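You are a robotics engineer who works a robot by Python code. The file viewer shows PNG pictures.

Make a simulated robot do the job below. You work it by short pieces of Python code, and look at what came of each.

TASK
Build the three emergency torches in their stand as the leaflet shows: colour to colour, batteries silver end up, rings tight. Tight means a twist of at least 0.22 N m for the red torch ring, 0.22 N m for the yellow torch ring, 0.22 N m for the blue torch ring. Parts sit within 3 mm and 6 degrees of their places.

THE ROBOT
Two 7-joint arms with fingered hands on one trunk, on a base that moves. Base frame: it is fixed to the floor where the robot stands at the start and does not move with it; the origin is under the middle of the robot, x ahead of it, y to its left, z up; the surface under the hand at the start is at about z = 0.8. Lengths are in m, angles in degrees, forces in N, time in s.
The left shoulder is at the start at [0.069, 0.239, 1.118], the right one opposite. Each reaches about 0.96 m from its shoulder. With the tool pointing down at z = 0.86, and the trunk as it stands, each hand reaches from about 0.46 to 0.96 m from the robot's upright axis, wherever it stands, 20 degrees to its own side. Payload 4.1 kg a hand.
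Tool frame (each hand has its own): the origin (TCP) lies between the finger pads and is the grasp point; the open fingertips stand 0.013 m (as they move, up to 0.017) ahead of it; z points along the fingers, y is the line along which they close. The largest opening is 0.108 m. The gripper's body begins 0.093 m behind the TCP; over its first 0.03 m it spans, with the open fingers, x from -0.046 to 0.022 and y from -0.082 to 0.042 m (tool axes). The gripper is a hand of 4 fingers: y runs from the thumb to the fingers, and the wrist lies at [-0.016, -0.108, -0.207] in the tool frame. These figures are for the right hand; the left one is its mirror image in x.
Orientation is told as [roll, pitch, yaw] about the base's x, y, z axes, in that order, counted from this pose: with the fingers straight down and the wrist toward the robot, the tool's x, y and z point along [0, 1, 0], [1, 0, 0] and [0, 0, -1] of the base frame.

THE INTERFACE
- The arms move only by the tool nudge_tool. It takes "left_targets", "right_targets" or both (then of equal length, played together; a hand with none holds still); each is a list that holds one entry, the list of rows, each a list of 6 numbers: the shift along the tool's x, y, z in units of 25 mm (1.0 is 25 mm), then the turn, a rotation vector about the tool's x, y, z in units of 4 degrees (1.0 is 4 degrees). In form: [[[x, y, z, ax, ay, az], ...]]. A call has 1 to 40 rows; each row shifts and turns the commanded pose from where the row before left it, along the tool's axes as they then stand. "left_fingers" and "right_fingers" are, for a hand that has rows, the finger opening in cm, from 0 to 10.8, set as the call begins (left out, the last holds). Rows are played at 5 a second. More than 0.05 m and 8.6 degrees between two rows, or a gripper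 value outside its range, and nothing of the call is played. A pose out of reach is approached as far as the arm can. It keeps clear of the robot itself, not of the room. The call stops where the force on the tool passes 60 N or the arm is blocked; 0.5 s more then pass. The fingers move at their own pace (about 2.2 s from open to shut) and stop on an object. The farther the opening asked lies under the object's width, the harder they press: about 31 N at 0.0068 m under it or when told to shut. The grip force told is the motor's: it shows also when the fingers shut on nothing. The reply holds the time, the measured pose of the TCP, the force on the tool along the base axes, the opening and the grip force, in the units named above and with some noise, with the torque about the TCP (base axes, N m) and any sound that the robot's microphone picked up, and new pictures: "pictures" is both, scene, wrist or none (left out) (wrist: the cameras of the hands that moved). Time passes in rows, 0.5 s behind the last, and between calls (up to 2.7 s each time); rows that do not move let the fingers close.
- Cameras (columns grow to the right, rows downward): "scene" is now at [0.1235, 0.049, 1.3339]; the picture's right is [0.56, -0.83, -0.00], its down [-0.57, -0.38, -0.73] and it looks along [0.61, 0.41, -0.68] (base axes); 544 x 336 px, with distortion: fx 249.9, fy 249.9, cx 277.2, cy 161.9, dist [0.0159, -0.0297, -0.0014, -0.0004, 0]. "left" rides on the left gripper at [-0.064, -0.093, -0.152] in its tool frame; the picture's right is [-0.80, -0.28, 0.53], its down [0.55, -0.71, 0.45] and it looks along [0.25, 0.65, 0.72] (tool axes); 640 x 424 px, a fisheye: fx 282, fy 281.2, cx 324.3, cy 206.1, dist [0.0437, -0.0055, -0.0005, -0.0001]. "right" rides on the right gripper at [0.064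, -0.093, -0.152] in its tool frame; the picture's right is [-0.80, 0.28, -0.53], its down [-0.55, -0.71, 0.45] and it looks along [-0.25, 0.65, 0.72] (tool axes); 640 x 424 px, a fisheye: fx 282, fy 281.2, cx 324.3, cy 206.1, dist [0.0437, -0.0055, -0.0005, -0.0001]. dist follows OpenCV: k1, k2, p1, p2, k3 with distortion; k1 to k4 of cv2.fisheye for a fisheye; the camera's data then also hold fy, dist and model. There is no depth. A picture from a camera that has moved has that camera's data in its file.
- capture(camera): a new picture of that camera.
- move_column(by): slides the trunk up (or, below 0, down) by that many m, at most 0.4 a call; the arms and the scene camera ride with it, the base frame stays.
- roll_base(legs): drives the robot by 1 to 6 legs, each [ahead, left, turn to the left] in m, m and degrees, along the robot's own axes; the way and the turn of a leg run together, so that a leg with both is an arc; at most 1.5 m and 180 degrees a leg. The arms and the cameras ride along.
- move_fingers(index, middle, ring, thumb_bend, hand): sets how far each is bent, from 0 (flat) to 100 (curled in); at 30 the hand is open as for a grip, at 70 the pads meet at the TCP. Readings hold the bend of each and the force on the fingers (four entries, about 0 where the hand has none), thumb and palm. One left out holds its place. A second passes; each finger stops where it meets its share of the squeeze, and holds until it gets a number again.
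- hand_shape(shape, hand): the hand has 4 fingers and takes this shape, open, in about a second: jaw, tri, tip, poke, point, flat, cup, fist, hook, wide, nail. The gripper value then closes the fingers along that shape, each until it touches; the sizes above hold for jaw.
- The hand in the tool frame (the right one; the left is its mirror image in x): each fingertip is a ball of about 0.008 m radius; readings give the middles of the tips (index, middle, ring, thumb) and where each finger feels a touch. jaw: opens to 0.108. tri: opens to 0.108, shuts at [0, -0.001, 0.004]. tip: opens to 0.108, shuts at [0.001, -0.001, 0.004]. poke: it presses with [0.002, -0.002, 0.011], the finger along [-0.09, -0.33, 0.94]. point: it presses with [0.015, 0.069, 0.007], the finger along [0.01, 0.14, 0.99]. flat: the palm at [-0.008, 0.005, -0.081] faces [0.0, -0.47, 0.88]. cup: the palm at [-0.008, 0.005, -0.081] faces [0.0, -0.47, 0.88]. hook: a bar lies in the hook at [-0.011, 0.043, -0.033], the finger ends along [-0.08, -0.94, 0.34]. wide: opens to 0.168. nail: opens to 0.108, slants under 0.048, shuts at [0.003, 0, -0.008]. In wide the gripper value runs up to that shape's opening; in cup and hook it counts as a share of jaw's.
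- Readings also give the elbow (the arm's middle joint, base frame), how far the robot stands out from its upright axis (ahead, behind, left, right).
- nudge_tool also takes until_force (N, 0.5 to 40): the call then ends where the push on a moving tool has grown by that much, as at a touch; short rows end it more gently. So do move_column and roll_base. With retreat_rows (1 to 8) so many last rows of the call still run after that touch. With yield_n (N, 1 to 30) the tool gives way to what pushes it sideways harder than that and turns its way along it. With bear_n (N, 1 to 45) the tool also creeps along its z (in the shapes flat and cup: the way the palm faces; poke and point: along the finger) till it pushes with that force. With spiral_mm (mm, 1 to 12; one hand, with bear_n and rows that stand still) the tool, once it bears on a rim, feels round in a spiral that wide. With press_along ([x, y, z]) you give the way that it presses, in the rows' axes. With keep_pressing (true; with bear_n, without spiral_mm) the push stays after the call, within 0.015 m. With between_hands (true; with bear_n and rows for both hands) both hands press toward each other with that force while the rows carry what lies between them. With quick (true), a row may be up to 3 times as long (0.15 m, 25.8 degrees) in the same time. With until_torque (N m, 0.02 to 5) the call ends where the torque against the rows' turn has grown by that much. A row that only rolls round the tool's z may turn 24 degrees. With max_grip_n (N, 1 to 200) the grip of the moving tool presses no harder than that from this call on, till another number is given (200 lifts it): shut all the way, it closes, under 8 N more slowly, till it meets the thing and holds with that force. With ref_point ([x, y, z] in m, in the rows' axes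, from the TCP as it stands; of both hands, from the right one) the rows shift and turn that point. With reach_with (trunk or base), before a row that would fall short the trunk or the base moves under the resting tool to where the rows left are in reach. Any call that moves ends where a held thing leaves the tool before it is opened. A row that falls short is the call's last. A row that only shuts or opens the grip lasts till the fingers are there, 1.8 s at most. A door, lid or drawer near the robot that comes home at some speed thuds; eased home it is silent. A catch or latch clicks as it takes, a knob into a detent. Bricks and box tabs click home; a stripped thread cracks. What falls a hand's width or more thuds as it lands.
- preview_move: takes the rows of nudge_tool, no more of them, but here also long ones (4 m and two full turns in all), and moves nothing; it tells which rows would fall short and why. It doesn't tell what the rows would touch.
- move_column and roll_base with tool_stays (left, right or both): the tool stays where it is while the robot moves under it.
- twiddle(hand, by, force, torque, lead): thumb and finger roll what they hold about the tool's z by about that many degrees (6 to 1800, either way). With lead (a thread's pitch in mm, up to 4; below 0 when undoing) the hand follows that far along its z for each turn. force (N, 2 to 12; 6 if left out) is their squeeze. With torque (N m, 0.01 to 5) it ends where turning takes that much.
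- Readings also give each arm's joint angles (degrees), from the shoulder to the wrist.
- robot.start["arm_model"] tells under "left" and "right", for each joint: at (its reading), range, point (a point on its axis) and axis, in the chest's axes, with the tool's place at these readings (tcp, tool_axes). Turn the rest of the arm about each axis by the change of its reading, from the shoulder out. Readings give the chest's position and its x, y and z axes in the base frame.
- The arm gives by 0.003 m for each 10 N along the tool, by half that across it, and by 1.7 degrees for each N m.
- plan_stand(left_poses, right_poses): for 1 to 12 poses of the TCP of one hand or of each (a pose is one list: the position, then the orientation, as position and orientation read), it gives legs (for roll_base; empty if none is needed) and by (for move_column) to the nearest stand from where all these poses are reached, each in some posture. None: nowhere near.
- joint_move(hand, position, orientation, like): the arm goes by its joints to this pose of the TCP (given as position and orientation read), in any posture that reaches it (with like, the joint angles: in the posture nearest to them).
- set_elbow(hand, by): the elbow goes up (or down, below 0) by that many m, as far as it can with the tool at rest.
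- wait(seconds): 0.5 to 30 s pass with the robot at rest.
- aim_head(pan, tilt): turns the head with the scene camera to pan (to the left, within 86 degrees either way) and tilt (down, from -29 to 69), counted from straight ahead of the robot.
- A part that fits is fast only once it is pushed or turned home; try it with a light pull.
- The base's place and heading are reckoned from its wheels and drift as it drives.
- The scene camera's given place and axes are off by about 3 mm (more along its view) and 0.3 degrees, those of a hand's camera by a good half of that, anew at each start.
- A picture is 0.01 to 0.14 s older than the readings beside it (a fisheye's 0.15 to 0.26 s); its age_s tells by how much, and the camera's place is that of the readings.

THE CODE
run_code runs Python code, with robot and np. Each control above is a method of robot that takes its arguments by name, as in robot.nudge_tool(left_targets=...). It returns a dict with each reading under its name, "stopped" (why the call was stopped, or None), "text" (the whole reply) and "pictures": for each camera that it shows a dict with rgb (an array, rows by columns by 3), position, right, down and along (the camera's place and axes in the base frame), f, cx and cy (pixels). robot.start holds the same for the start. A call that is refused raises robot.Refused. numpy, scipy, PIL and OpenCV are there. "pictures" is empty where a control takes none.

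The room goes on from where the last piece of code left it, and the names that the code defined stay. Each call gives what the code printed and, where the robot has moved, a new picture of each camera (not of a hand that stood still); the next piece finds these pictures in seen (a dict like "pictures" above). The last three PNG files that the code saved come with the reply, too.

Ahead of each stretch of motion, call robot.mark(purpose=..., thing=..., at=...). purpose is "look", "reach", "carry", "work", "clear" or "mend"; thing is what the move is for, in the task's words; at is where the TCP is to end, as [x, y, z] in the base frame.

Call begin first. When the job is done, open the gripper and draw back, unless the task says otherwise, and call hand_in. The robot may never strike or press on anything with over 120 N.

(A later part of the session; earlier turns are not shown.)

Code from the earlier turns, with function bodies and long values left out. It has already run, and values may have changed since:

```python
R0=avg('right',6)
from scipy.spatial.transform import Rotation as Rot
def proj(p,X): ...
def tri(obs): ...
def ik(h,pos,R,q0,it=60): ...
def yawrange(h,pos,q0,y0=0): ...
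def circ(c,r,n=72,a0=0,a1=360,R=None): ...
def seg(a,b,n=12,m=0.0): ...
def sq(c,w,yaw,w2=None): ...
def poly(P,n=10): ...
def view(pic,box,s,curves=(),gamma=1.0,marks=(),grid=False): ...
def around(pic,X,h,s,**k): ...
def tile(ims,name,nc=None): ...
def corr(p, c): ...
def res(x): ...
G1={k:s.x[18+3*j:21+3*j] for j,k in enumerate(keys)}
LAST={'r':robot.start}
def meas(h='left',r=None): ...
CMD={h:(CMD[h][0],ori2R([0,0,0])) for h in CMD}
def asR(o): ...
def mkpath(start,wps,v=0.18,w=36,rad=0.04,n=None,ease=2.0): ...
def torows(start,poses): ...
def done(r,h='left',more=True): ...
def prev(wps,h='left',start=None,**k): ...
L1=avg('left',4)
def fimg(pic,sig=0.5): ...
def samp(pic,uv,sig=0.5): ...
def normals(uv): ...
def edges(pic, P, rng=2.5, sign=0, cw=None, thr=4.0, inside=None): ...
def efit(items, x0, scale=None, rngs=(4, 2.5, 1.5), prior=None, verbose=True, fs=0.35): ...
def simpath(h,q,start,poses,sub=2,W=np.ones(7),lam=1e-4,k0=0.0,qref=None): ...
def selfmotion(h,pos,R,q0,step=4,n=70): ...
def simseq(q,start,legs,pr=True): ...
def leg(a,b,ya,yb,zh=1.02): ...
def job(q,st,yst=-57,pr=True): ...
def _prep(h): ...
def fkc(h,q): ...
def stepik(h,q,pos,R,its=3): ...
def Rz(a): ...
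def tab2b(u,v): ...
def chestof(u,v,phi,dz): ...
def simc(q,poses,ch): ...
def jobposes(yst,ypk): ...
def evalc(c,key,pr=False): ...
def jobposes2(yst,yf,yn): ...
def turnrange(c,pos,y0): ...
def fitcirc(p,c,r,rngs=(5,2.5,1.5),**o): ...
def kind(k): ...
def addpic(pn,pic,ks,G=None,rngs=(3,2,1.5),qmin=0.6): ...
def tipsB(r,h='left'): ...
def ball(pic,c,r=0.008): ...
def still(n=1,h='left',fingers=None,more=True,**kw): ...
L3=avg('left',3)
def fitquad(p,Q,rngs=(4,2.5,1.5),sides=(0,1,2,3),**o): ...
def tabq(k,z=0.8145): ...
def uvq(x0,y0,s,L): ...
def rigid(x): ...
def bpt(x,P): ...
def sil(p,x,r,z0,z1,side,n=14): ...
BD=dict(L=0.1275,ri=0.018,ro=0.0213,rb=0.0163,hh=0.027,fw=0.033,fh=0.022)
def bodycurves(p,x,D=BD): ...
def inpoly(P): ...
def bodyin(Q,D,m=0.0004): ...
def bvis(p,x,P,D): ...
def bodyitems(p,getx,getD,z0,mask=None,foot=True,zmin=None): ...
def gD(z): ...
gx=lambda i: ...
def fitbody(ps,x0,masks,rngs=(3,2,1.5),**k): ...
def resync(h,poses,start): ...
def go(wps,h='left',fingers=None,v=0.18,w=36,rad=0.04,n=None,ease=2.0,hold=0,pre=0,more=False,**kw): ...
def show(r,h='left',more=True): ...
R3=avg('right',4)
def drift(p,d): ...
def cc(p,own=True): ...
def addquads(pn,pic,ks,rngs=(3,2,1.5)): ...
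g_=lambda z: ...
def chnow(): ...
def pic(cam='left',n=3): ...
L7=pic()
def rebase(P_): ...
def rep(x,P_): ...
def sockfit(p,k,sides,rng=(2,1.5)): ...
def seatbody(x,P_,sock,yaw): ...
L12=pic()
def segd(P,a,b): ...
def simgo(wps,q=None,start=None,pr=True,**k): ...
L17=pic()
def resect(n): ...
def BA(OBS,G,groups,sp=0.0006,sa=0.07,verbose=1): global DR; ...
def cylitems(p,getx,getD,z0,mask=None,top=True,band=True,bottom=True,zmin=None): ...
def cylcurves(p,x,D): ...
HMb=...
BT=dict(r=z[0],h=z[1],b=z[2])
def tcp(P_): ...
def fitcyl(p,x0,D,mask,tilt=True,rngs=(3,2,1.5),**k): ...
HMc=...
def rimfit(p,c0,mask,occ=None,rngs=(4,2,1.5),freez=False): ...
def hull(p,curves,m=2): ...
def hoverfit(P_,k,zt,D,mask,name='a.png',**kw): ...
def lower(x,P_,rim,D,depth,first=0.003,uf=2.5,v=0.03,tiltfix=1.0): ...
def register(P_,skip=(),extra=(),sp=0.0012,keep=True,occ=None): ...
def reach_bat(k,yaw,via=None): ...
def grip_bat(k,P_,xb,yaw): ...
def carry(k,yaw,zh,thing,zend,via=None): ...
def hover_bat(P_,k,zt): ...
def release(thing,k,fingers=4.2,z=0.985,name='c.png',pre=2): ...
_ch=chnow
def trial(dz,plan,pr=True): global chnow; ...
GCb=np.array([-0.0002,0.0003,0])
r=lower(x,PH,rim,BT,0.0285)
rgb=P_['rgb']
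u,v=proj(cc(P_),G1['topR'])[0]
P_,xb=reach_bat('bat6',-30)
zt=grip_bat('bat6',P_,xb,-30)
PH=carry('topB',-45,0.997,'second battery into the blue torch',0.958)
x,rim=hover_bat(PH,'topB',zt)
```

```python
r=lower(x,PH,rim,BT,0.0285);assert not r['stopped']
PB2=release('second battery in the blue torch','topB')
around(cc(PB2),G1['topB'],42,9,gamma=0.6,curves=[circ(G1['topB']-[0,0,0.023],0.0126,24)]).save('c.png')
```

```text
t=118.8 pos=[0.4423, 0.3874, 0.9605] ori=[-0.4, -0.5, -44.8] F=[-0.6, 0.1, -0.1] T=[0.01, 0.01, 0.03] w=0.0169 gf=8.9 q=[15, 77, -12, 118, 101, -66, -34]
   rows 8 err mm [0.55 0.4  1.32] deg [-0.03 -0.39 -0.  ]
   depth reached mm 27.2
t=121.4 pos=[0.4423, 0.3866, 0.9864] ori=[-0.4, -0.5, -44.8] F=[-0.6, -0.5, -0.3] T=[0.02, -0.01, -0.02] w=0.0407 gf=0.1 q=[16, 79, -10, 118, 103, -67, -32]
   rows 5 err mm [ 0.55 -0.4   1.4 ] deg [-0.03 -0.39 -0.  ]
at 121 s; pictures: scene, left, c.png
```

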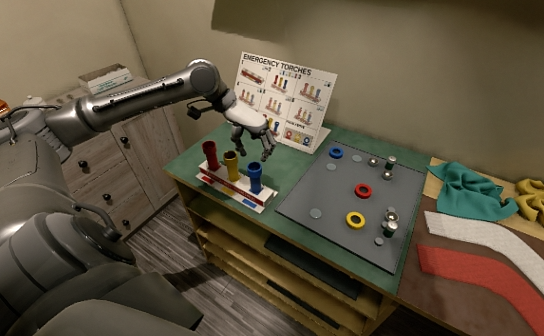

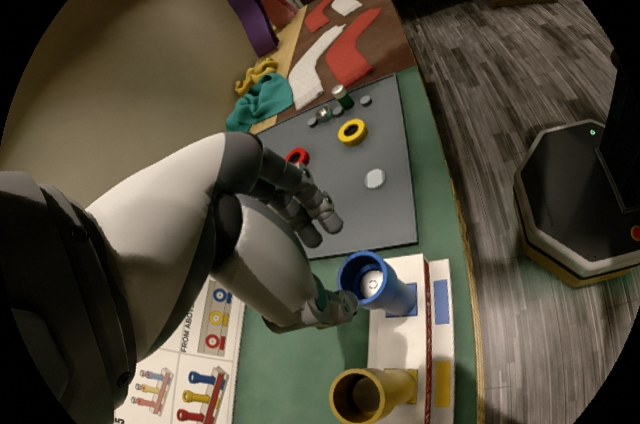

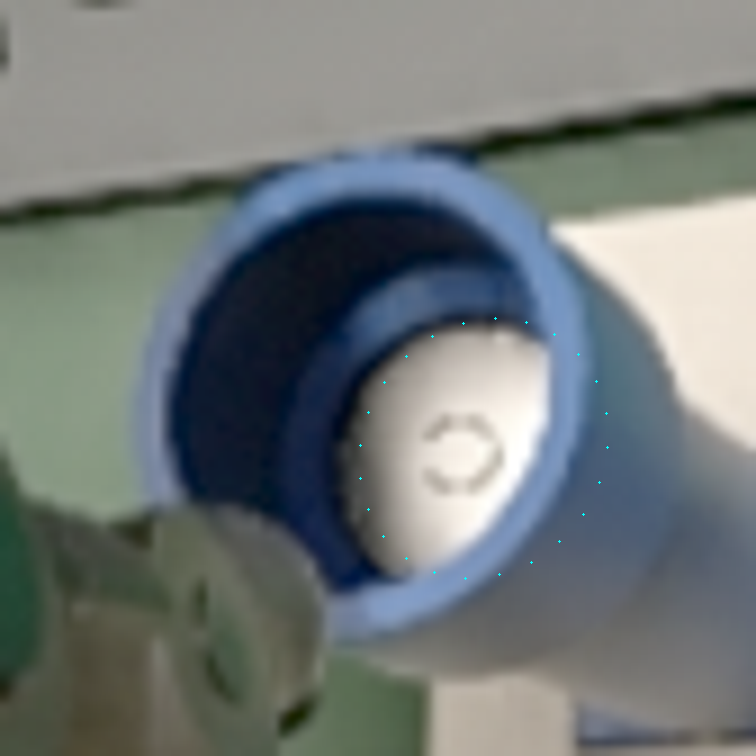

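```python
P_,xb=reach_bat('bat5',-25)
zt=grip_bat('bat5',P_,xb,-25)
PH=carry('topY',-40,0.997,'second battery into the yellow torch',0.958)
x,rim=hover_bat(PH,'topY',zt)
```

```text
sim q [ 43.  29. -55. 108.  36. -69.  28.] err 0.0000 margins [ 84.  52.  92.  17.  62.  37. 142.] q2max 78 elbow zmin 0.99 arm axis to torch 0.145
t=125.1 pos=[0.6647, 0.0548, 0.8889] ori=[0.1, -0.5, -25.3] F=[-0.4, 0.4, 1.3] T=[-0.01, -0.01, 0.01] w=0.0407 gf=0.0 q=[44, 30, -52, 111, 38, -73, 28]
   rows 14 err mm [-0.41  0.44  2.9 ] deg [-0.12 -0.5  -0.3 ]
   reg [-0.3 -0.8 -0.5] [-0.01 -0.01  0.01] rms 0.12 ['ringY']
   fit n=99 med=0.16 in=0.94
   battery [0.6653 0.0546 0.8568] map [0.6653 0.0541 0.8568]
t=126.5 pos=[0.6647, 0.0539, 0.8534] ori=[-0.2, 0.1, -24.8] F=[0.7, 1.2, -0.4] T=[0.01, 0.0, -0.01] w=0.0407 gf=0.1 q=[42, 28, -54, 108, 36, -70, 27]
   rows 5 err mm [-0.44 -1.03 -0.38] deg [-0.14  0.17  0.2 ]
t=128.4 pos=[0.665, 0.0543, 0.8533] ori=[-0.2, 0.3, -24.7] F=[-0.1, 0.6, 0.6] T=[-0.03, -0.01, 0.0] w=0.0184 gf=6.8 q=[42, 28, -54, 108, 36, -70, 27]
   ff [3.4, 3.3, 0.0, 0.1, 6.2, 0.0] tips [[-0.0099, 0.0157, 0.0042], [0.009, 0.0173, 0.0032], [0.0273, -0.0068, -0.0656], [0.0007, -0.0201, 0.0031]] touch [[-0.0073, 0.0115, 0.004], [0.0067, 0.0126, 0.0036], None, [0.0004, -0.0123, 0.0033]]
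   extra {'left_mean force': [-0.06, 0.05, 0.12]}
   sim q [  8.  81.   1. 109. 108. -72. -41.] err 0.0000 margins [ 74.  52.  94.  15.  55.  34. 131.] q2max 81 elbow zmin 0.99 arm axis to torch 0.146
t=133.5 pos=[0.4066, 0.4681, 0.9989] ori=[-0.1, 0.2, -39.6] F=[0.1, -0.2, -0.7] T=[0.05, 0.01, 0.01] w=0.0188 gf=9.3 q=[8, 79, 2, 110, 106, -74, -39]
   ff [3.9, 4.0, 0.0, 0.1, 7.6, 0.0] tips [[-0.0097, 0.0161, 0.0049], [0.0097, 0.0181, 0.0037], [0.0275, -0.0042, -0.0707], [0.0009, -0.0178, 0.0034]] touch [[-0.0064, 0.0117, 0.0043], [0.0072, 0.0121, 0.0038], None, [0.0003, -0.0116, 0.0031]]
   rows 19 err mm [ 0.39 -1.1   1.9 ] deg [0.05 0.22 0.4 ]
   reg [-0.3  0.4 -0.3] [ 0.01  0.03 -0.01] rms 0.56 ['ringY', 'tB', 'tR', 'tY', 'topB', 'topR']
   fit n=93 med=0.08 in=0.99
   reg [-0.3  0.4 -0.3] [ 0.01  0.03 -0.01] rms 0.55 ['ringY', 'tB', 'tR', 'tY', 'topB', 'topR', 'topY']
   fit n=74 med=0.21 in=0.92
   fit n=100 med=0.08 in=0.99
   tcp [0.405  0.4678 0.9987] top in tool [-0.0007  0.0008 -0.003 ] tilt [1.05 2.18] bottom [0.4034 0.4676 0.9547] rim [0.4062 0.4689 0.9437] map [0.4063 0.4689 0.9437] shift mm [2.82 1.29]
at 133 s; pictures: scene, left, b.png, a.png
```

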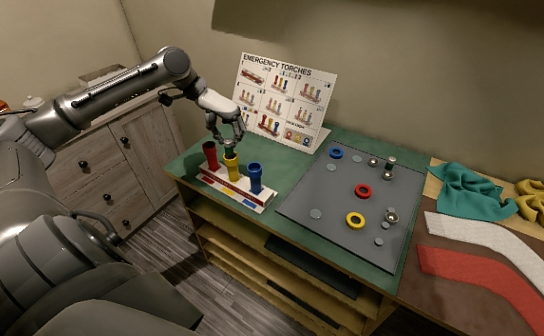

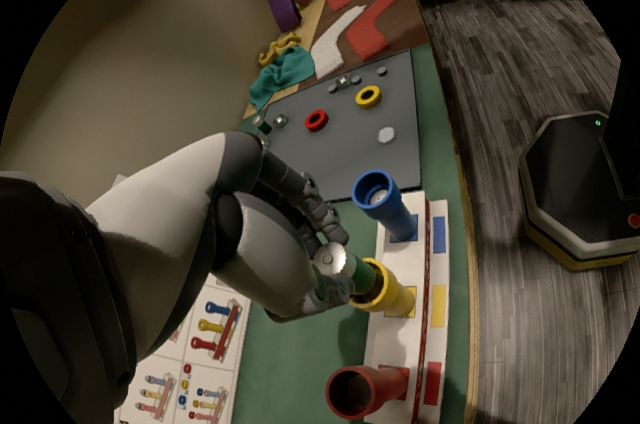

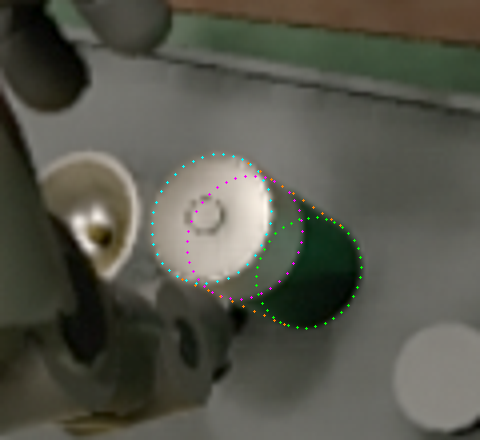

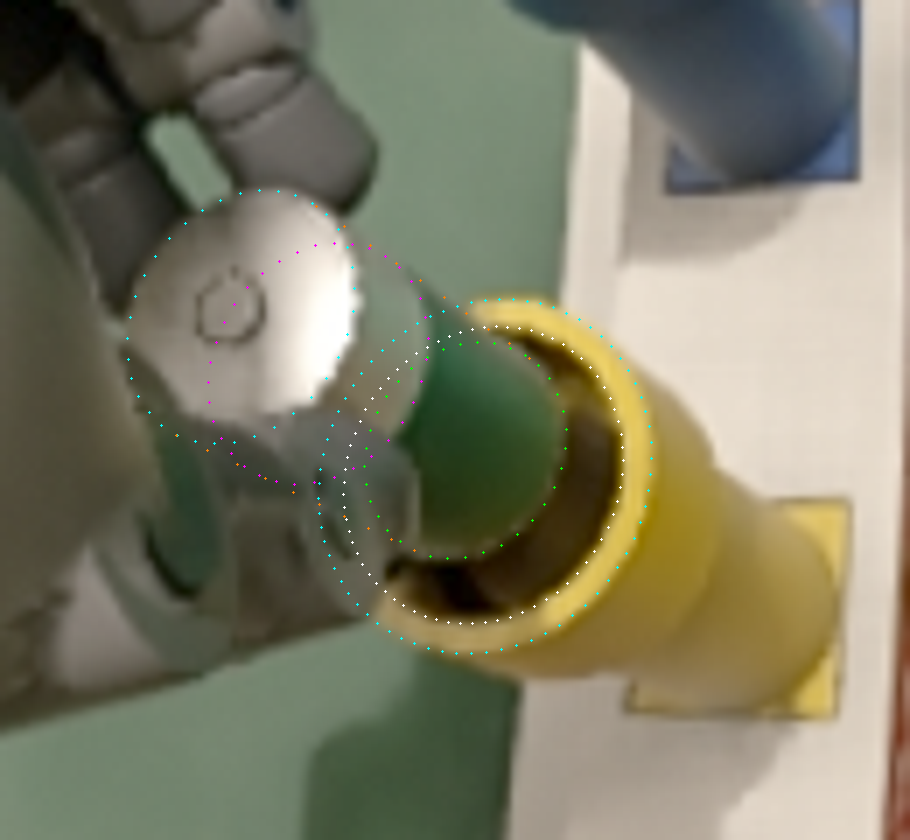

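```python
r=lower(x,PH,rim,BT,0.0285);assert not r['stopped']
PY2=release('second battery in the yellow torch','topY')
P_,xb=reach_bat('bat4',5)
PB4=P_
zt=grip_bat('bat4',P_,xb,5)
PH=carry('topR',-35,0.997,'second battery into the red torch',0.958)
x,rim=hover_bat(PH,'topR',zt)
```

```text
t=135.8 pos=[0.4072, 0.4709, 0.9652] ori=[0.3, -2.3, -39.9] F=[0.6, -0.6, 0.6] T=[0.02, 0.01, 0.0] w=0.0189 gf=9.6 q=[6, 76, 2, 108, 105, -71, -43]
   STOP stopped in row 8 (left hand): the force on the tool changed by as much as was asked; the commanded pose now lies on the row's line, as far along as the tool got
   rows 8 err mm [1.07 0.95 0.  ] deg [-0.26 -0.17 -0.19]
   depth reached mm 22.5
Traceback (most recent call last):
  File "code59", line 2, in <module>
    r=lower(x,PH,rim,BT,0.0285);assert not r['stopped']
                                       ^^^^^^^^^^^^^^^^
AssertionError
at 136 s; pictures: scene, left
```

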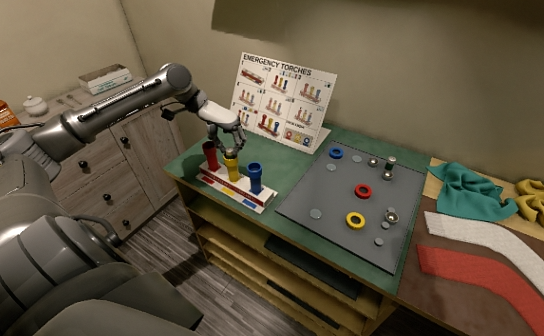

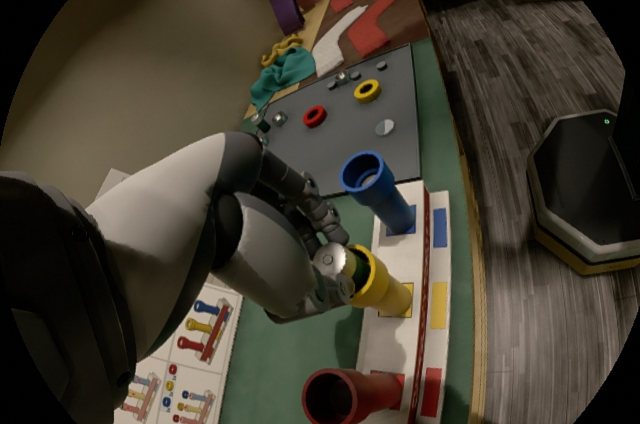

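```python
PX=pic();register(PX,skip=['topY'],keep=False,occ=inpoly([(330,240),(400,240),(420,320),(330,320)]))
p=cc(PX);pp,RR=tcp(PX);p0,R0_=tcp(PH)
Dm=RR@R0_.T; xt=np.r_[pp+Dm@(x[:3]-p0),Rot.from_matrix(Dm@rigid(x)).as_rotvec()[:2],0]
print('predicted from hover',xt[:3],np.degrees(xt[3:5]),bpt(xt,[0,0,-BT['h']]))
x2=fitcyl(p,xt,BT,HMc,bottom=False,zmin=0.946);print(x2[:3],np.degrees(x2[3:5]),bpt(x2,[0,0,-BT['h']]))
c=rimfit(p,G1['topY'],HMc,hull(p,[bpt(xt,circ([0,0,0],0.0126)),bpt(xt,circ([0,0,-0.024],0.0126))],2));print('rim',c,G1['topY'])
tile([view(p,(300,225,400,315),9,curves=cylcurves(p,xt,BT)+[circ(c,BD['ri']),circ(c,BD['ro'])],gamma=0.7),view(cc(PH),(300,225,400,315),9,gamma=0.7)],'a.png')
print(LAST['r']['left_fingertips'],pp,CMD['left'][0])
```

```text
reg [-0.7 -0.3  0.9] [ 0.05 -0.   -0.06] rms 0.52 ['lens1', 'ringY', 'tB', 'tR', 'tY', 'topB']
predicted from hover [0.4075 0.4688 0.9675] [-0.2757 -0.1008] [0.4075 0.4685 0.9205]
   fit n=47 med=0.17 in=0.96
[0.4073 0.4689 0.9675] [-1.9723 -1.0891] [0.4082 0.4672 0.9205]
   fit n=78 med=0.10 in=0.96
rim [0.4061 0.4692 0.9437] [0.4063 0.4689 0.9437]
[[-0.01, 0.0163, 0.0039], [0.0102, 0.0163, 0.0037], [0.0275, -0.0042, -0.0707], [0.0018, -0.0177, 0.0031]] [0.4074 0.4698 0.9645] [0.4061 0.4699 0.9652]
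at 136 s; pictures: a.png
```

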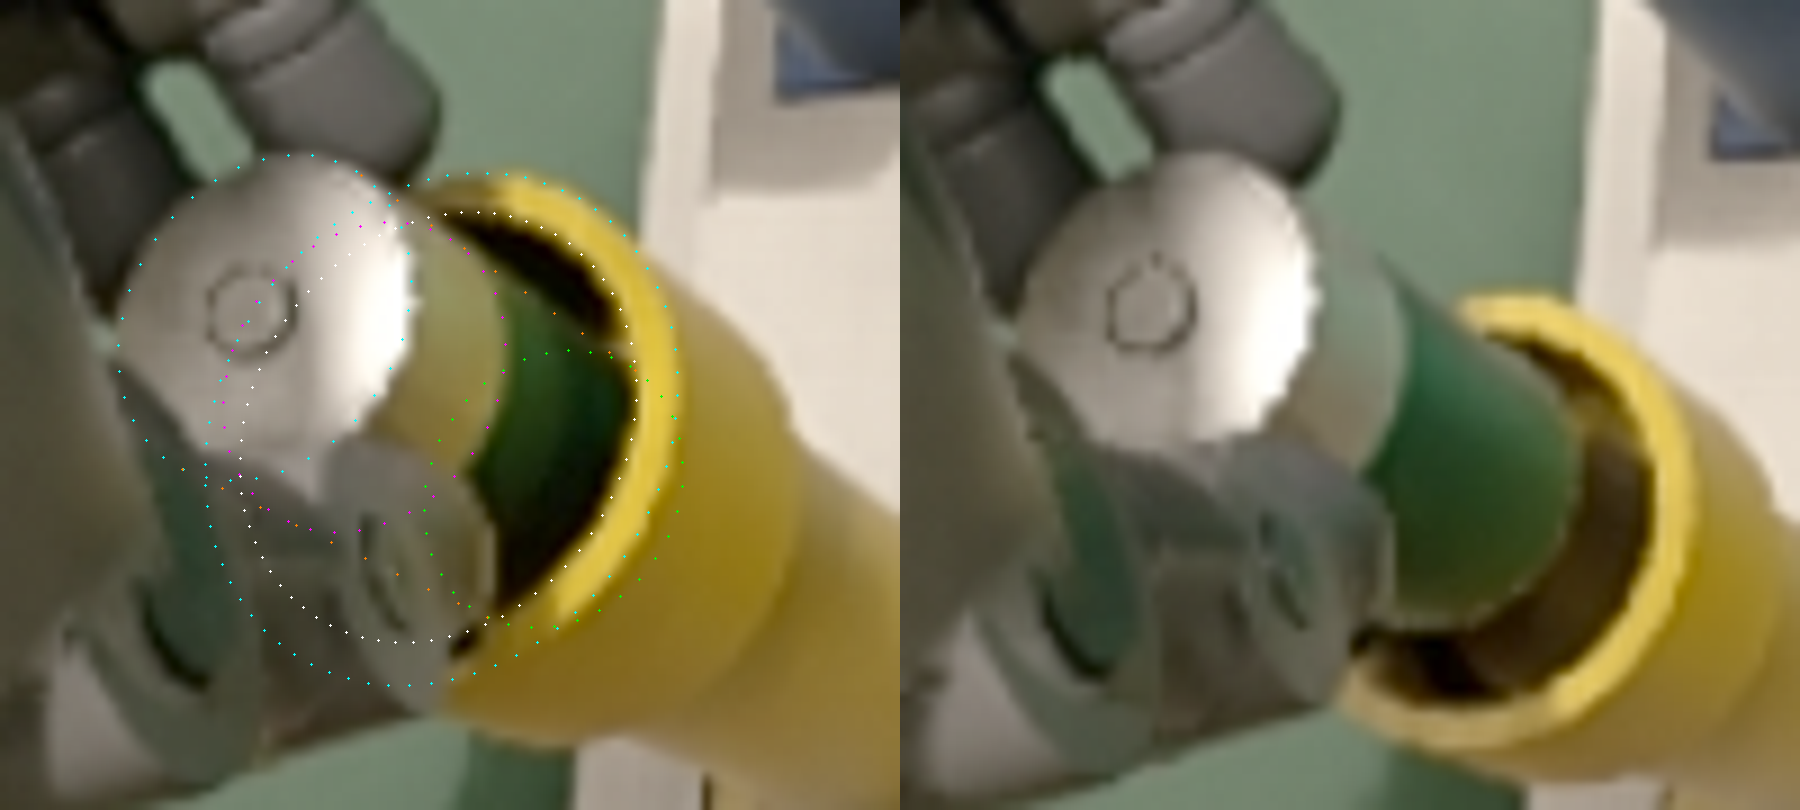

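```python
c,Rc_=CMD['left'];d=np.array([-0.0015,0.0008,0])
robot.mark(purpose='carry',thing='second battery into the yellow torch',at=[c[0]-0.0015,c[1]+0.0008,0.959])
r=go([(c+d+[0,0,0.0005],Rc_),(c+d+[0,0,-0.0058],Rc_)],rad=0.0005,v=0.01,ease=1,until_force=2.5)
```

```text
t=137.3 pos=[0.4056, 0.4706, 0.958] ori=[0.2, -2.3, -39.9] F=[0.2, -0.1, 0.2] T=[0.01, -0.02, -0.02] w=0.0189 gf=8.6 q=[5, 76, 2, 108, 104, -71, -44]
   rows 5 err mm [ 0.97 -0.15 -1.4 ] deg [-0.34 -0.1  -0.19]
at 137 s; pictures: scene, left
```

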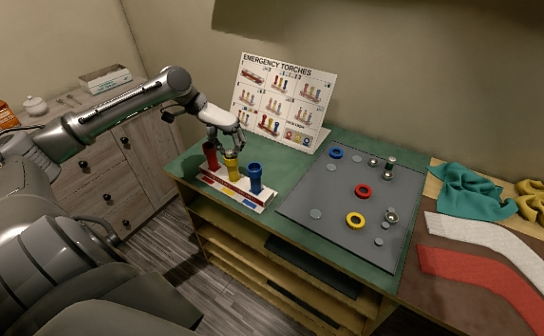

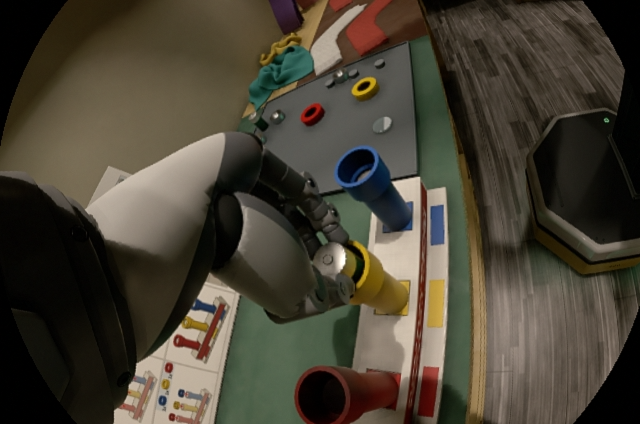

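```python
PY2=release('second battery in the yellow torch','topY')
P_,xb=reach_bat('bat4',5)
PB4=P_
zt=grip_bat('bat4',P_,xb,5)
PH=carry('topR',-35,0.997,'second battery into the red torch',0.958)
x,rim=hover_bat(PH,'topR',zt)
```

```text
t=139.9 pos=[0.4066, 0.4707, 0.9843] ori=[0.5, -2.3, -39.8] F=[-0.7, -0.6, 0.8] T=[0.0, -0.01, -0.03] w=0.0412 gf=0.1 q=[6, 77, 4, 109, 106, -72, -42]
   rows 5 err mm [ 1.97 -0.05 -0.7 ] deg [-0.11 -0.29 -0.08]
   sim q [ 68.  10. -49.  34.  44. -49.  20.] err 0.0001 margins [ 73.  33.  98.  32.  59.  43. 132.] q2max 77 elbow zmin 1.07 arm axis to torch 0.154
t=144.3 pos=[0.8948, 0.2196, 0.8861] ori=[0.0, -0.2, 4.9] F=[0.5, -0.1, 0.8] T=[-0.02, 0.0, 0.02] w=0.0411 gf=0.1 q=[67, 13, -46, 42, 42, -54, 22]
   rows 17 err mm [2.89 0.7  0.1 ] deg [ 0.02 -0.2  -0.1 ]
   reg [0.3 0.9 0.7] [-0.    0.02 -0.01] rms 0.16 ['lens3']
   fit n=99 med=0.22 in=0.91
   battery [0.8921 0.2184 0.8568] map [0.8922 0.2187 0.8568]
t=145.8 pos=[0.8937, 0.2185, 0.8531] ori=[-0.1, -0.2, 4.8] F=[0.5, -0.1, -0.6] T=[0.03, 0.01, 0.02] w=0.0411 gf=0.0 q=[67, 10, -46, 36, 42, -49, 20]
   rows 5 err mm [ 1.9  -0.12 -0.66] deg [-0.08 -0.21 -0.2 ]
t=147.7 pos=[0.8937, 0.2186, 0.8531] ori=[-0.1, -0.2, 4.8] F=[-0.2, 0.0, 0.5] T=[0.01, -0.01, 0.01] w=0.0166 gf=9.2 q=[67, 10, -46, 36, 42, -49, 20]
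   ff [4.8, 4.0, 0.0, 0.0, 8.6, 0.0] tips [[-0.01, 0.0145, 0.0052], [0.009, 0.0149, 0.0036], [0.0275, -0.0073, -0.0663], [0.0012, -0.0193, 0.0034]] touch [[-0.0067, 0.0106, 0.0053], [0.0057, 0.0109, 0.0036], None, [-0.0004, -0.0131, 0.0029]]
   extra {'left_mean force': [0.25, 0.02, 0.01]}
   sim q [  6.  75.  11.  96. 105. -83. -48.] err 0.0001 margins [ 72.  35. 101.  36.  59.  32. 124.] q2max 76 elbow zmin 1.09 arm axis to torch 0.166
t=153.3 pos=[0.3745, 0.5537, 0.9942] ori=[-0.1, 0.1, -35.1] F=[-0.1, -0.2, -0.8] T=[-0.03, 0.0, 0.01] w=0.016 gf=8.6 q=[6, 77, 9, 96, 106, -81, -48]
   ff [5.6, 4.7, 0.0, 0.1, 9.2, 0.1] tips [[-0.01, 0.0145, 0.0052], [0.0095, 0.0153, 0.0047], [0.0273, -0.005, -0.071], [0.0012, -0.0193, 0.0034]] touch [[-0.007, 0.0111, 0.0052], [0.0056, 0.0107, 0.0045], None, [-0.0001, -0.0125, 0.0029]]
   rows 22 err mm [ 0.27  0.14 -2.8 ] deg [-0.02  0.14 -0.1 ]
   reg [-0.5 -0.1  0.9] [ 0.04 -0.06 -0.08] rms 0.67 ['lens1', 'lens2', 'lens3', 'ringY', 'tB', 'tR', 'tY', 'topB', 'topY']
   fit n=94 med=0.08 in=0.99
   reg [-0.4  0.1  1.1] [ 0.03 -0.07 -0.08] rms 0.67 ['lens1', 'lens2', 'lens3', 'ringY', 'tB', 'tR', 'tY', 'topB', 'topR', 'topY']
   fit n=77 med=0.19 in=0.79
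   fit n=98 med=0.09 in=0.99
   tcp [0.373  0.5528 0.9959] top in tool [-0.0011  0.0008 -0.003 ] tilt [0.39 1.38] bottom [0.3719 0.5518 0.9519] rim [0.3742 0.553  0.9437] map [0.3744 0.5532 0.9437] shift mm [2.38 1.25]
at 153 s; pictures: scene, left, c.png, b.png, a.png
```

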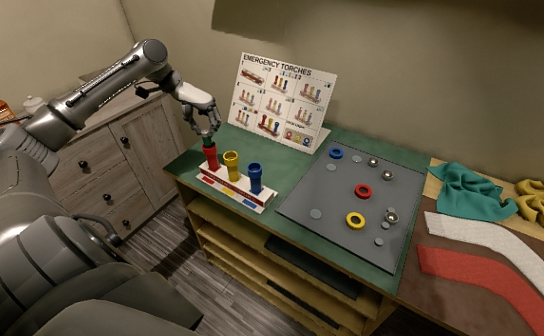

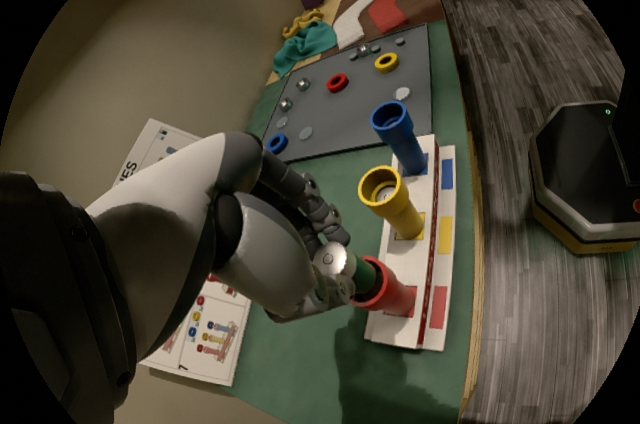

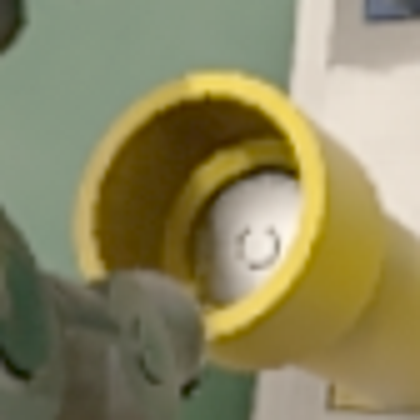

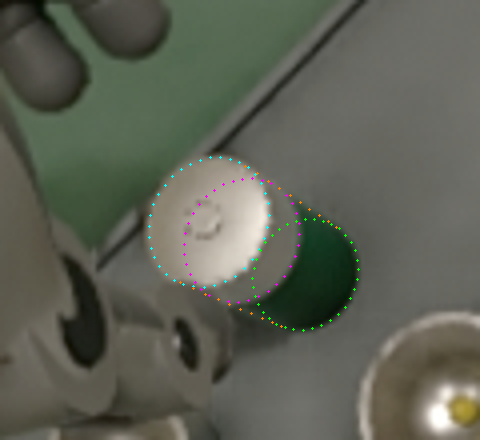

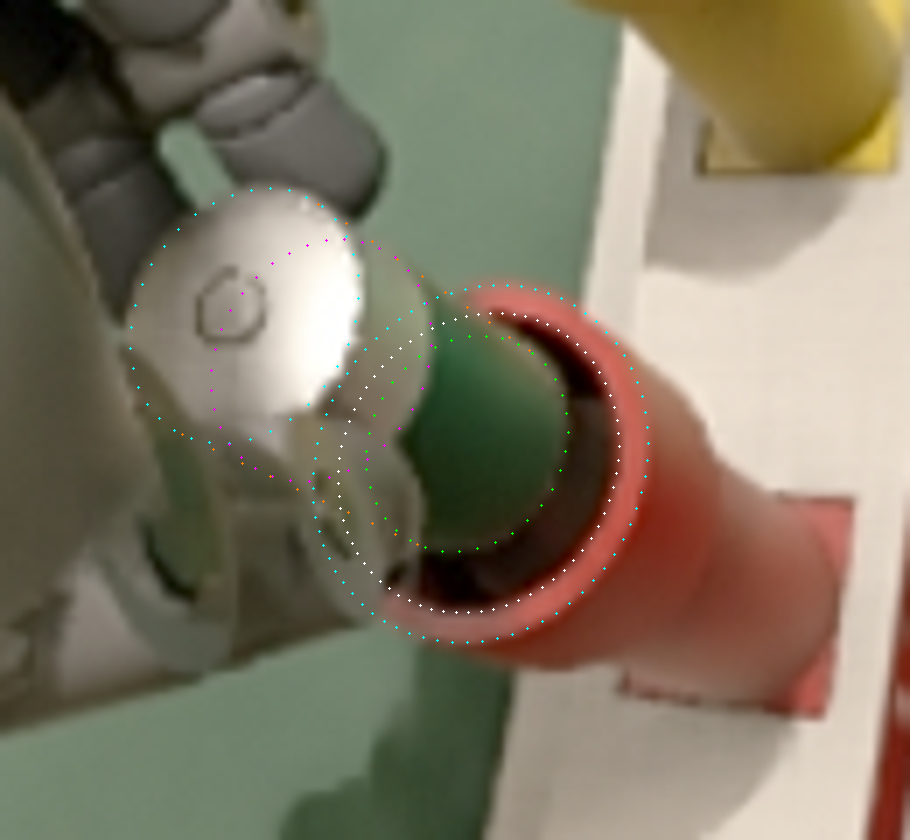

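```python
r=lower(x,PH,rim+[-0.0004,0,0],BT,0.0285,tiltfix=0);assert not r['stopped']
PR2=release('second battery in the red torch','topR')
for k,v in (('ref1',[0.7105,0.0805]),('ref2',[0.8488,0.1955]),('ref3',[0.8622,0.2655])): G1[k]=np.r_[v,0.827]
V=[(L12,'ref1'),(L12,'ref3'),(L7,'ref3'),(L7,'ref1'),(L3,'ref1'),(R3,'ref1'),(R0,'ref1'),(R0,'ref2'),(R0,'ref3'),(PB4,'ref2'),(L1,'ref2'),(L17,'ref1')]
tile([around(cc(P_),G1[k]-[0,0,0.006],27,8,gamma=0.7,curves=[circ(G1[k],0.017,24),circ(G1[k]-[0,0,0.016],0.017,24)]) for P_,k in V],'a.png',4)
```

```text
t=155.5 pos=[0.3768, 0.5541, 0.9587] ori=[-0.1, 0.1, -35.1] F=[0.8, -0.7, -0.8] T=[-0.01, 0.0, 0.0] w=0.0161 gf=9.0 q=[6, 74, 6, 95, 103, -79, -50]
   rows 8 err mm [ 1.84  0.09 -0.49] deg [-0.16 -0.01 -0.04]
   depth reached mm 29.0
t=157.9 pos=[0.3763, 0.5556, 0.9853] ori=[0.0, 0.2, -35.1] F=[-0.2, 0.1, 0.3] T=[0.01, 0.0, -0.01] w=0.0432 gf=0.2 q=[7, 76, 8, 96, 104, -81, -48]
   rows 5 err mm [1.34 1.59 0.3 ] deg [-0.03  0.02 -0.04]
at 158 s; pictures: scene, left, c.png, a.png
```

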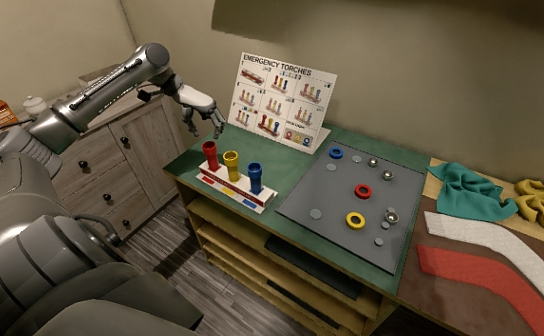

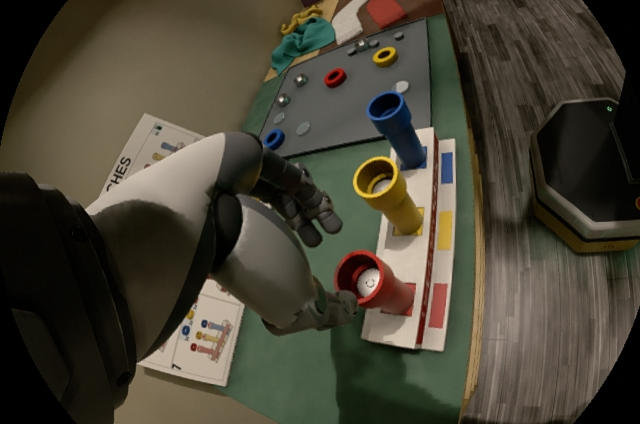

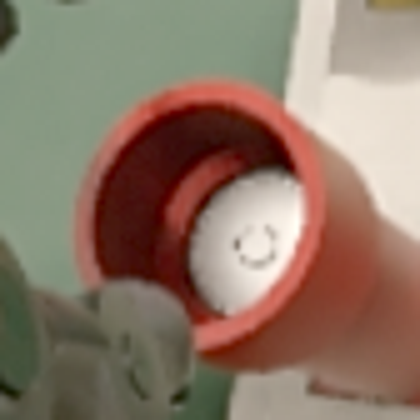

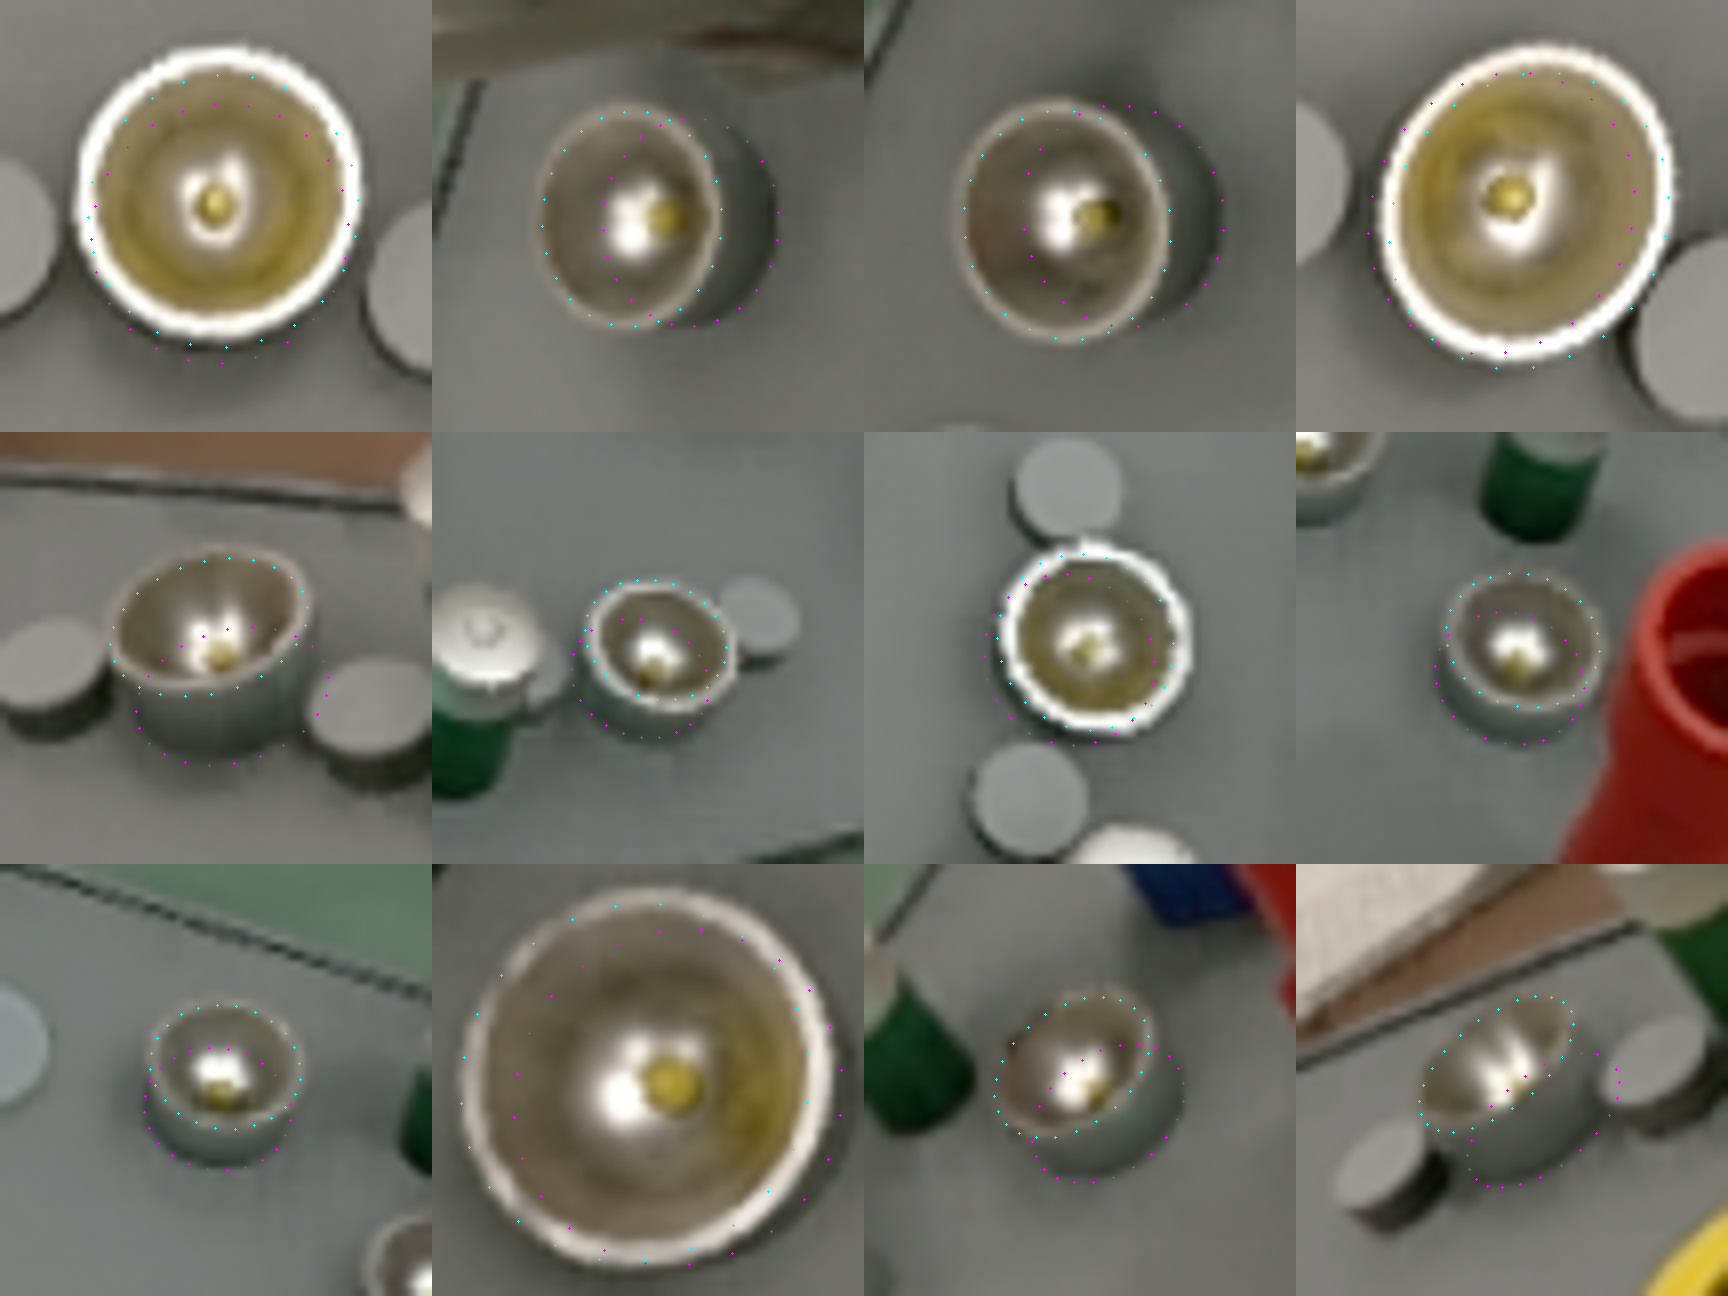

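```python
def refitems(p,getx,getD,z0,mask=None,bottom=True):
    x=getx(z0);its=[];R=rigid(x);c=(p['position']-x[:3])@R;a=np.degrees(np.arctan2(c[1],c[0]));steep=np.hypot(c[0],c[1])/c[2]
    def add(fn,**o):
        P=fn(z0);v=np.ones(len(P),bool)
        if mask is not None: v&=mask(proj(p,P))
        if v.sum()>=3: its.append((p,fn,dict(mask=lambda uv,v=v:v,thr=2,**o)))
    add(lambda z:bpt(getx(z),circ([0,0,0],getD(z)['r'],48)),sign=-1,inside=lambda z:getx(z)[:3])
    add(lambda z:bpt(getx(z),circ([0,0,0],getD(z)['ri'],48)),sign=1,inside=lambda z:getx(z)[:3])
    if bottom and steep>0.3: add(lambda z:bpt(getx(z),circ([0,0,-getD(z)['h']],getD(z)['rb'],20,a-60,a+60)),sign=1,inside=lambda z:getx(z)[:3])
    return its
rk=['ref1','ref2','ref3']
z0=np.r_[0.0172,0.0152,0.0165,0.0165,0.8275,G1['ref1'][:2]+[0.0005,0.001],G1['ref2'][:2],G1['ref3'][:2]]
gD=lambda z:dict(r=z[0],ri=z[1],h=z[2],rb=z[3],b=0.001)
for rep_ in range(2):
    its=[]
    for P_,k in V: its+=refitems(cc(P_),lambda z,i=rk.index(k):np.r_[z[5+2*i:7+2*i],z[4],0,0,0],gD,z0)
    z0=efit(its,z0,rngs=(2.5,1.5,1.2),prior=lambda z:[(z[4]-z[2]-0.8105)/0.0002]*10)
z=z0;print(z);RF=gD(z)
for i,k in enumerate(rk): G1[k]=np.r_[z[5+2*i:7+2*i],z[4]]
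tile([around(cc(P_),G1[k]-[0,0,0.006],27,8,gamma=0.7,curves=[circ(G1[k],RF['r'],24),circ(G1[k],RF['ri'],24),circ(G1[k]-[0,0,RF['h']],RF['rb'],24)]) for P_,k in V[:8]],'a.png',4)
for uvs in ([(L12,(473,293)),(L3,(424,96.5)),(R0,(210,172+90))],[(L12,(533,299.5)),(L3,(465.5,99.5)),(R0,(205.3,300.5))]):
    X,e=tri([(cc(P_),uv) for P_,uv in uvs]);print(X,e,X-G1['ref1'],fitcirc(cc(L12),X,0.0105))
```

```text
fit n=1308 med=0.19 in=0.94
   fit n=1308 med=0.19 in=0.94
[0.018  0.0156 0.017  0.0176 0.8275 0.7122 0.0789 0.8489 0.1944 0.8632 0.266 ]
[0.739  0.0967 0.8143] [[-0.0, 0.3], [-0.1, 0.0], [0.3, 0.1]] [ 0.0269  0.0178 -0.0133] (array([0.7388, 0.0962, 0.8143]), np.float64(0.010860791618427568), np.float64(1.0))
[0.6798 0.0745 0.8191] [[0.3, -0.2], [-0.8, 0.2], [0.2, 0.4]] [-0.0324 -0.0044 -0.0084] (array([0.6802, 0.0745, 0.8191]), np.float64(0.010728272399607183), np.float64(1.0))
at 158 s; pictures: a.png
```

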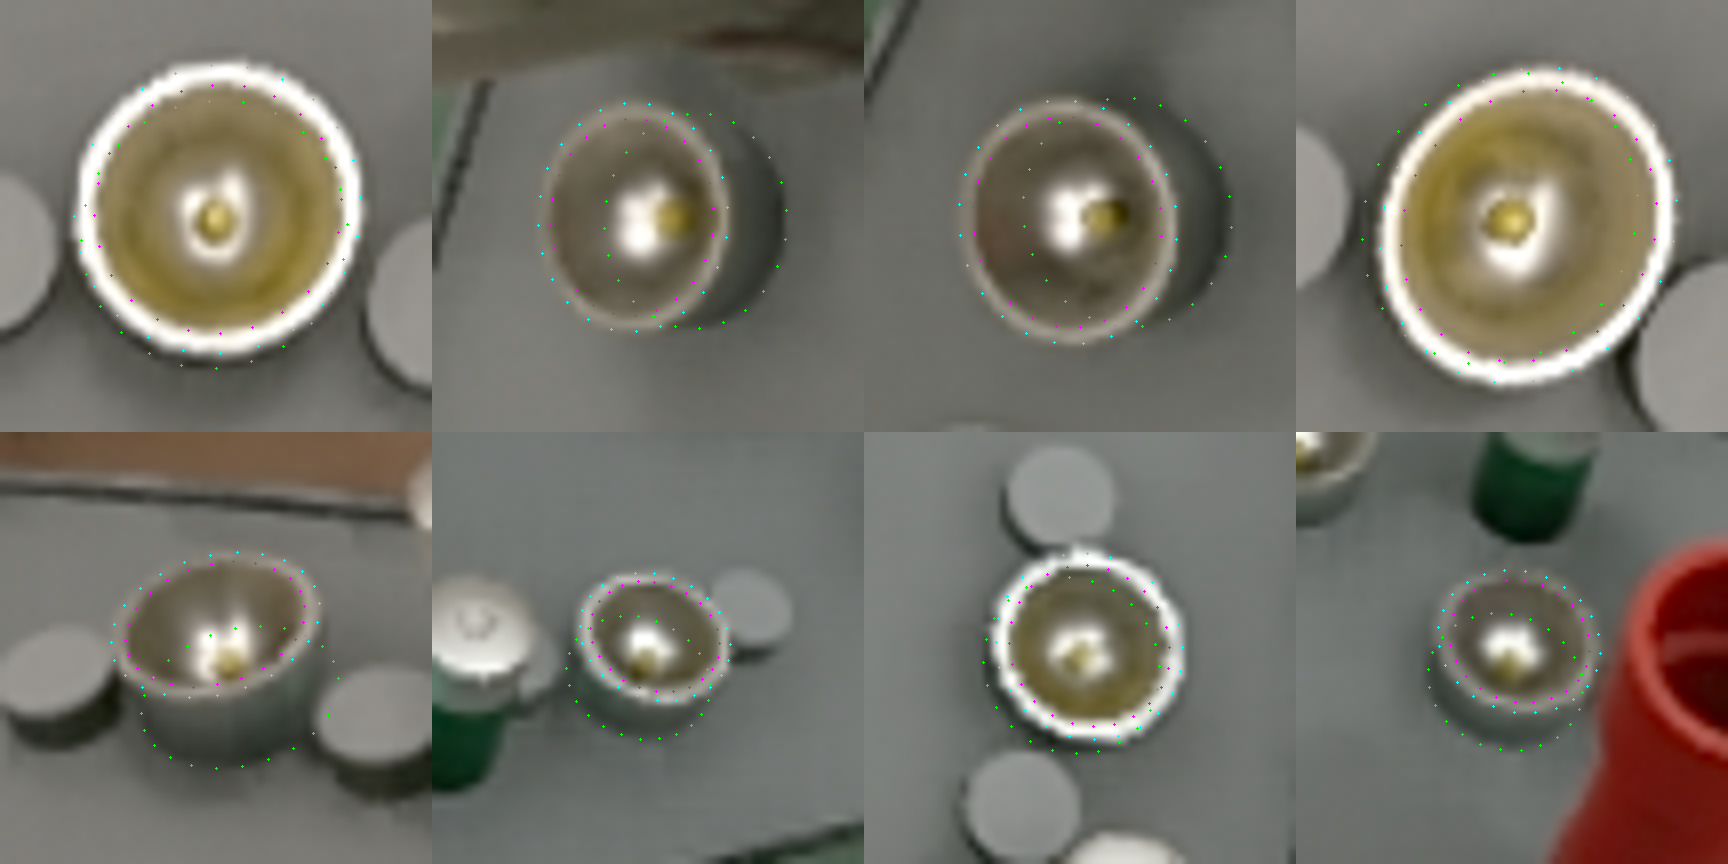

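```python
def fitref(p,x0,mask,tilt=False,rngs=(3,2,1.3),bottom=True):
    gx_=(lambda z:np.r_[z[0],z[1],x0[2],z[2],z[3],0]) if tilt else (lambda z:np.r_[z[0],z[1],x0[2],0,0,0])
    z=np.r_[x0[:2],x0[3:5]] if tilt else np.array(x0[:2])
    for rep_ in range(2):
        z=efit(refitems(p,gx_,lambda z:RF,z,mask,bottom),z,rngs=rngs if rep_==0 else (1.3,),scale=[1e-3,1e-3,1e-2,1e-2][:len(z)],verbose=rep_==1)
    return gx_(z)
def refcurves(x): return [bpt(x,circ([0,0,0],RF['r'],36)),bpt(x,circ([0,0,0],RF['ri'],36)),bpt(x,circ([0,0,-RF['h']],RF['rb'],36))]
def reach(k,yaw,thing,zpre,zg,fingers=None,via=None,clmin=0.09):
    b=G1[k];c=CMD['left'][0];t_=b-asR(yaw)@GCb
    robot.mark(purpose='reach',thing=thing,at=[t_[0],t_[1],zg])
    wps=(via or [])+[([t_[0],t_[1],0.93 if np.linalg.norm(b[:2]-G1['topB'][:2])>0.3 else 0.97],yaw),([t_[0],t_[1],zpre],yaw)]
    e,Q,cl,_=simgo(wps+[([t_[0],t_[1],zg],yaw)]);assert e<0.002 and cl>clmin
    go(wps,v=0.22,hold=1,rad=0.04,fingers=fingers)
    P_=pic();register(P_,skip=[k]);return P_
RF['r']=0.0178;RF['ri']=0.0155;RF['rb']=0.0174
P_=reach('ref3',5,'reflector',0.856,0.828,fingers=4.7)
xr=fitref(cc(P_),np.r_[G1['ref3'],0,0,0],HMb,rngs=(4,2,1.3));print(xr[:3],G1['ref3'],tcp(P_)[0])
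view(cc(P_),(300,220,420,330),7,curves=refcurves(xr),gamma=0.7).save('b.png')
```

```text
sim q [ 61.  15. -44.  42.  41. -50.  18.] err 0.0000 margins [ 73.  38. 103.  40.  60.  35. 126.] q2max 75 elbow zmin 1.06 arm axis to torch 0.143
t=162.5 pos=[0.8642, 0.2669, 0.8576] ori=[-0.1, 0.1, 5.0] F=[0.1, 0.8, 0.3] T=[0.05, -0.01, 0.03] w=0.0473 gf=0.2 q=[61, 17, -41, 48, 40, -54, 19]
   rows 18 err mm [1.35 0.76 1.6 ] deg [-0.11  0.09  0.  ]
   reg [ 1.1 -0.1 -0. ] [-0.02 -0.   -0.01] rms 0.14 ['ringB']
   fit n=79 med=0.13 in=0.97
[0.8623 0.2663 0.8275] [0.8632 0.266  0.8275] [0.8639 0.2681 0.8576]
at 162 s; pictures: scene, left, b.png
```

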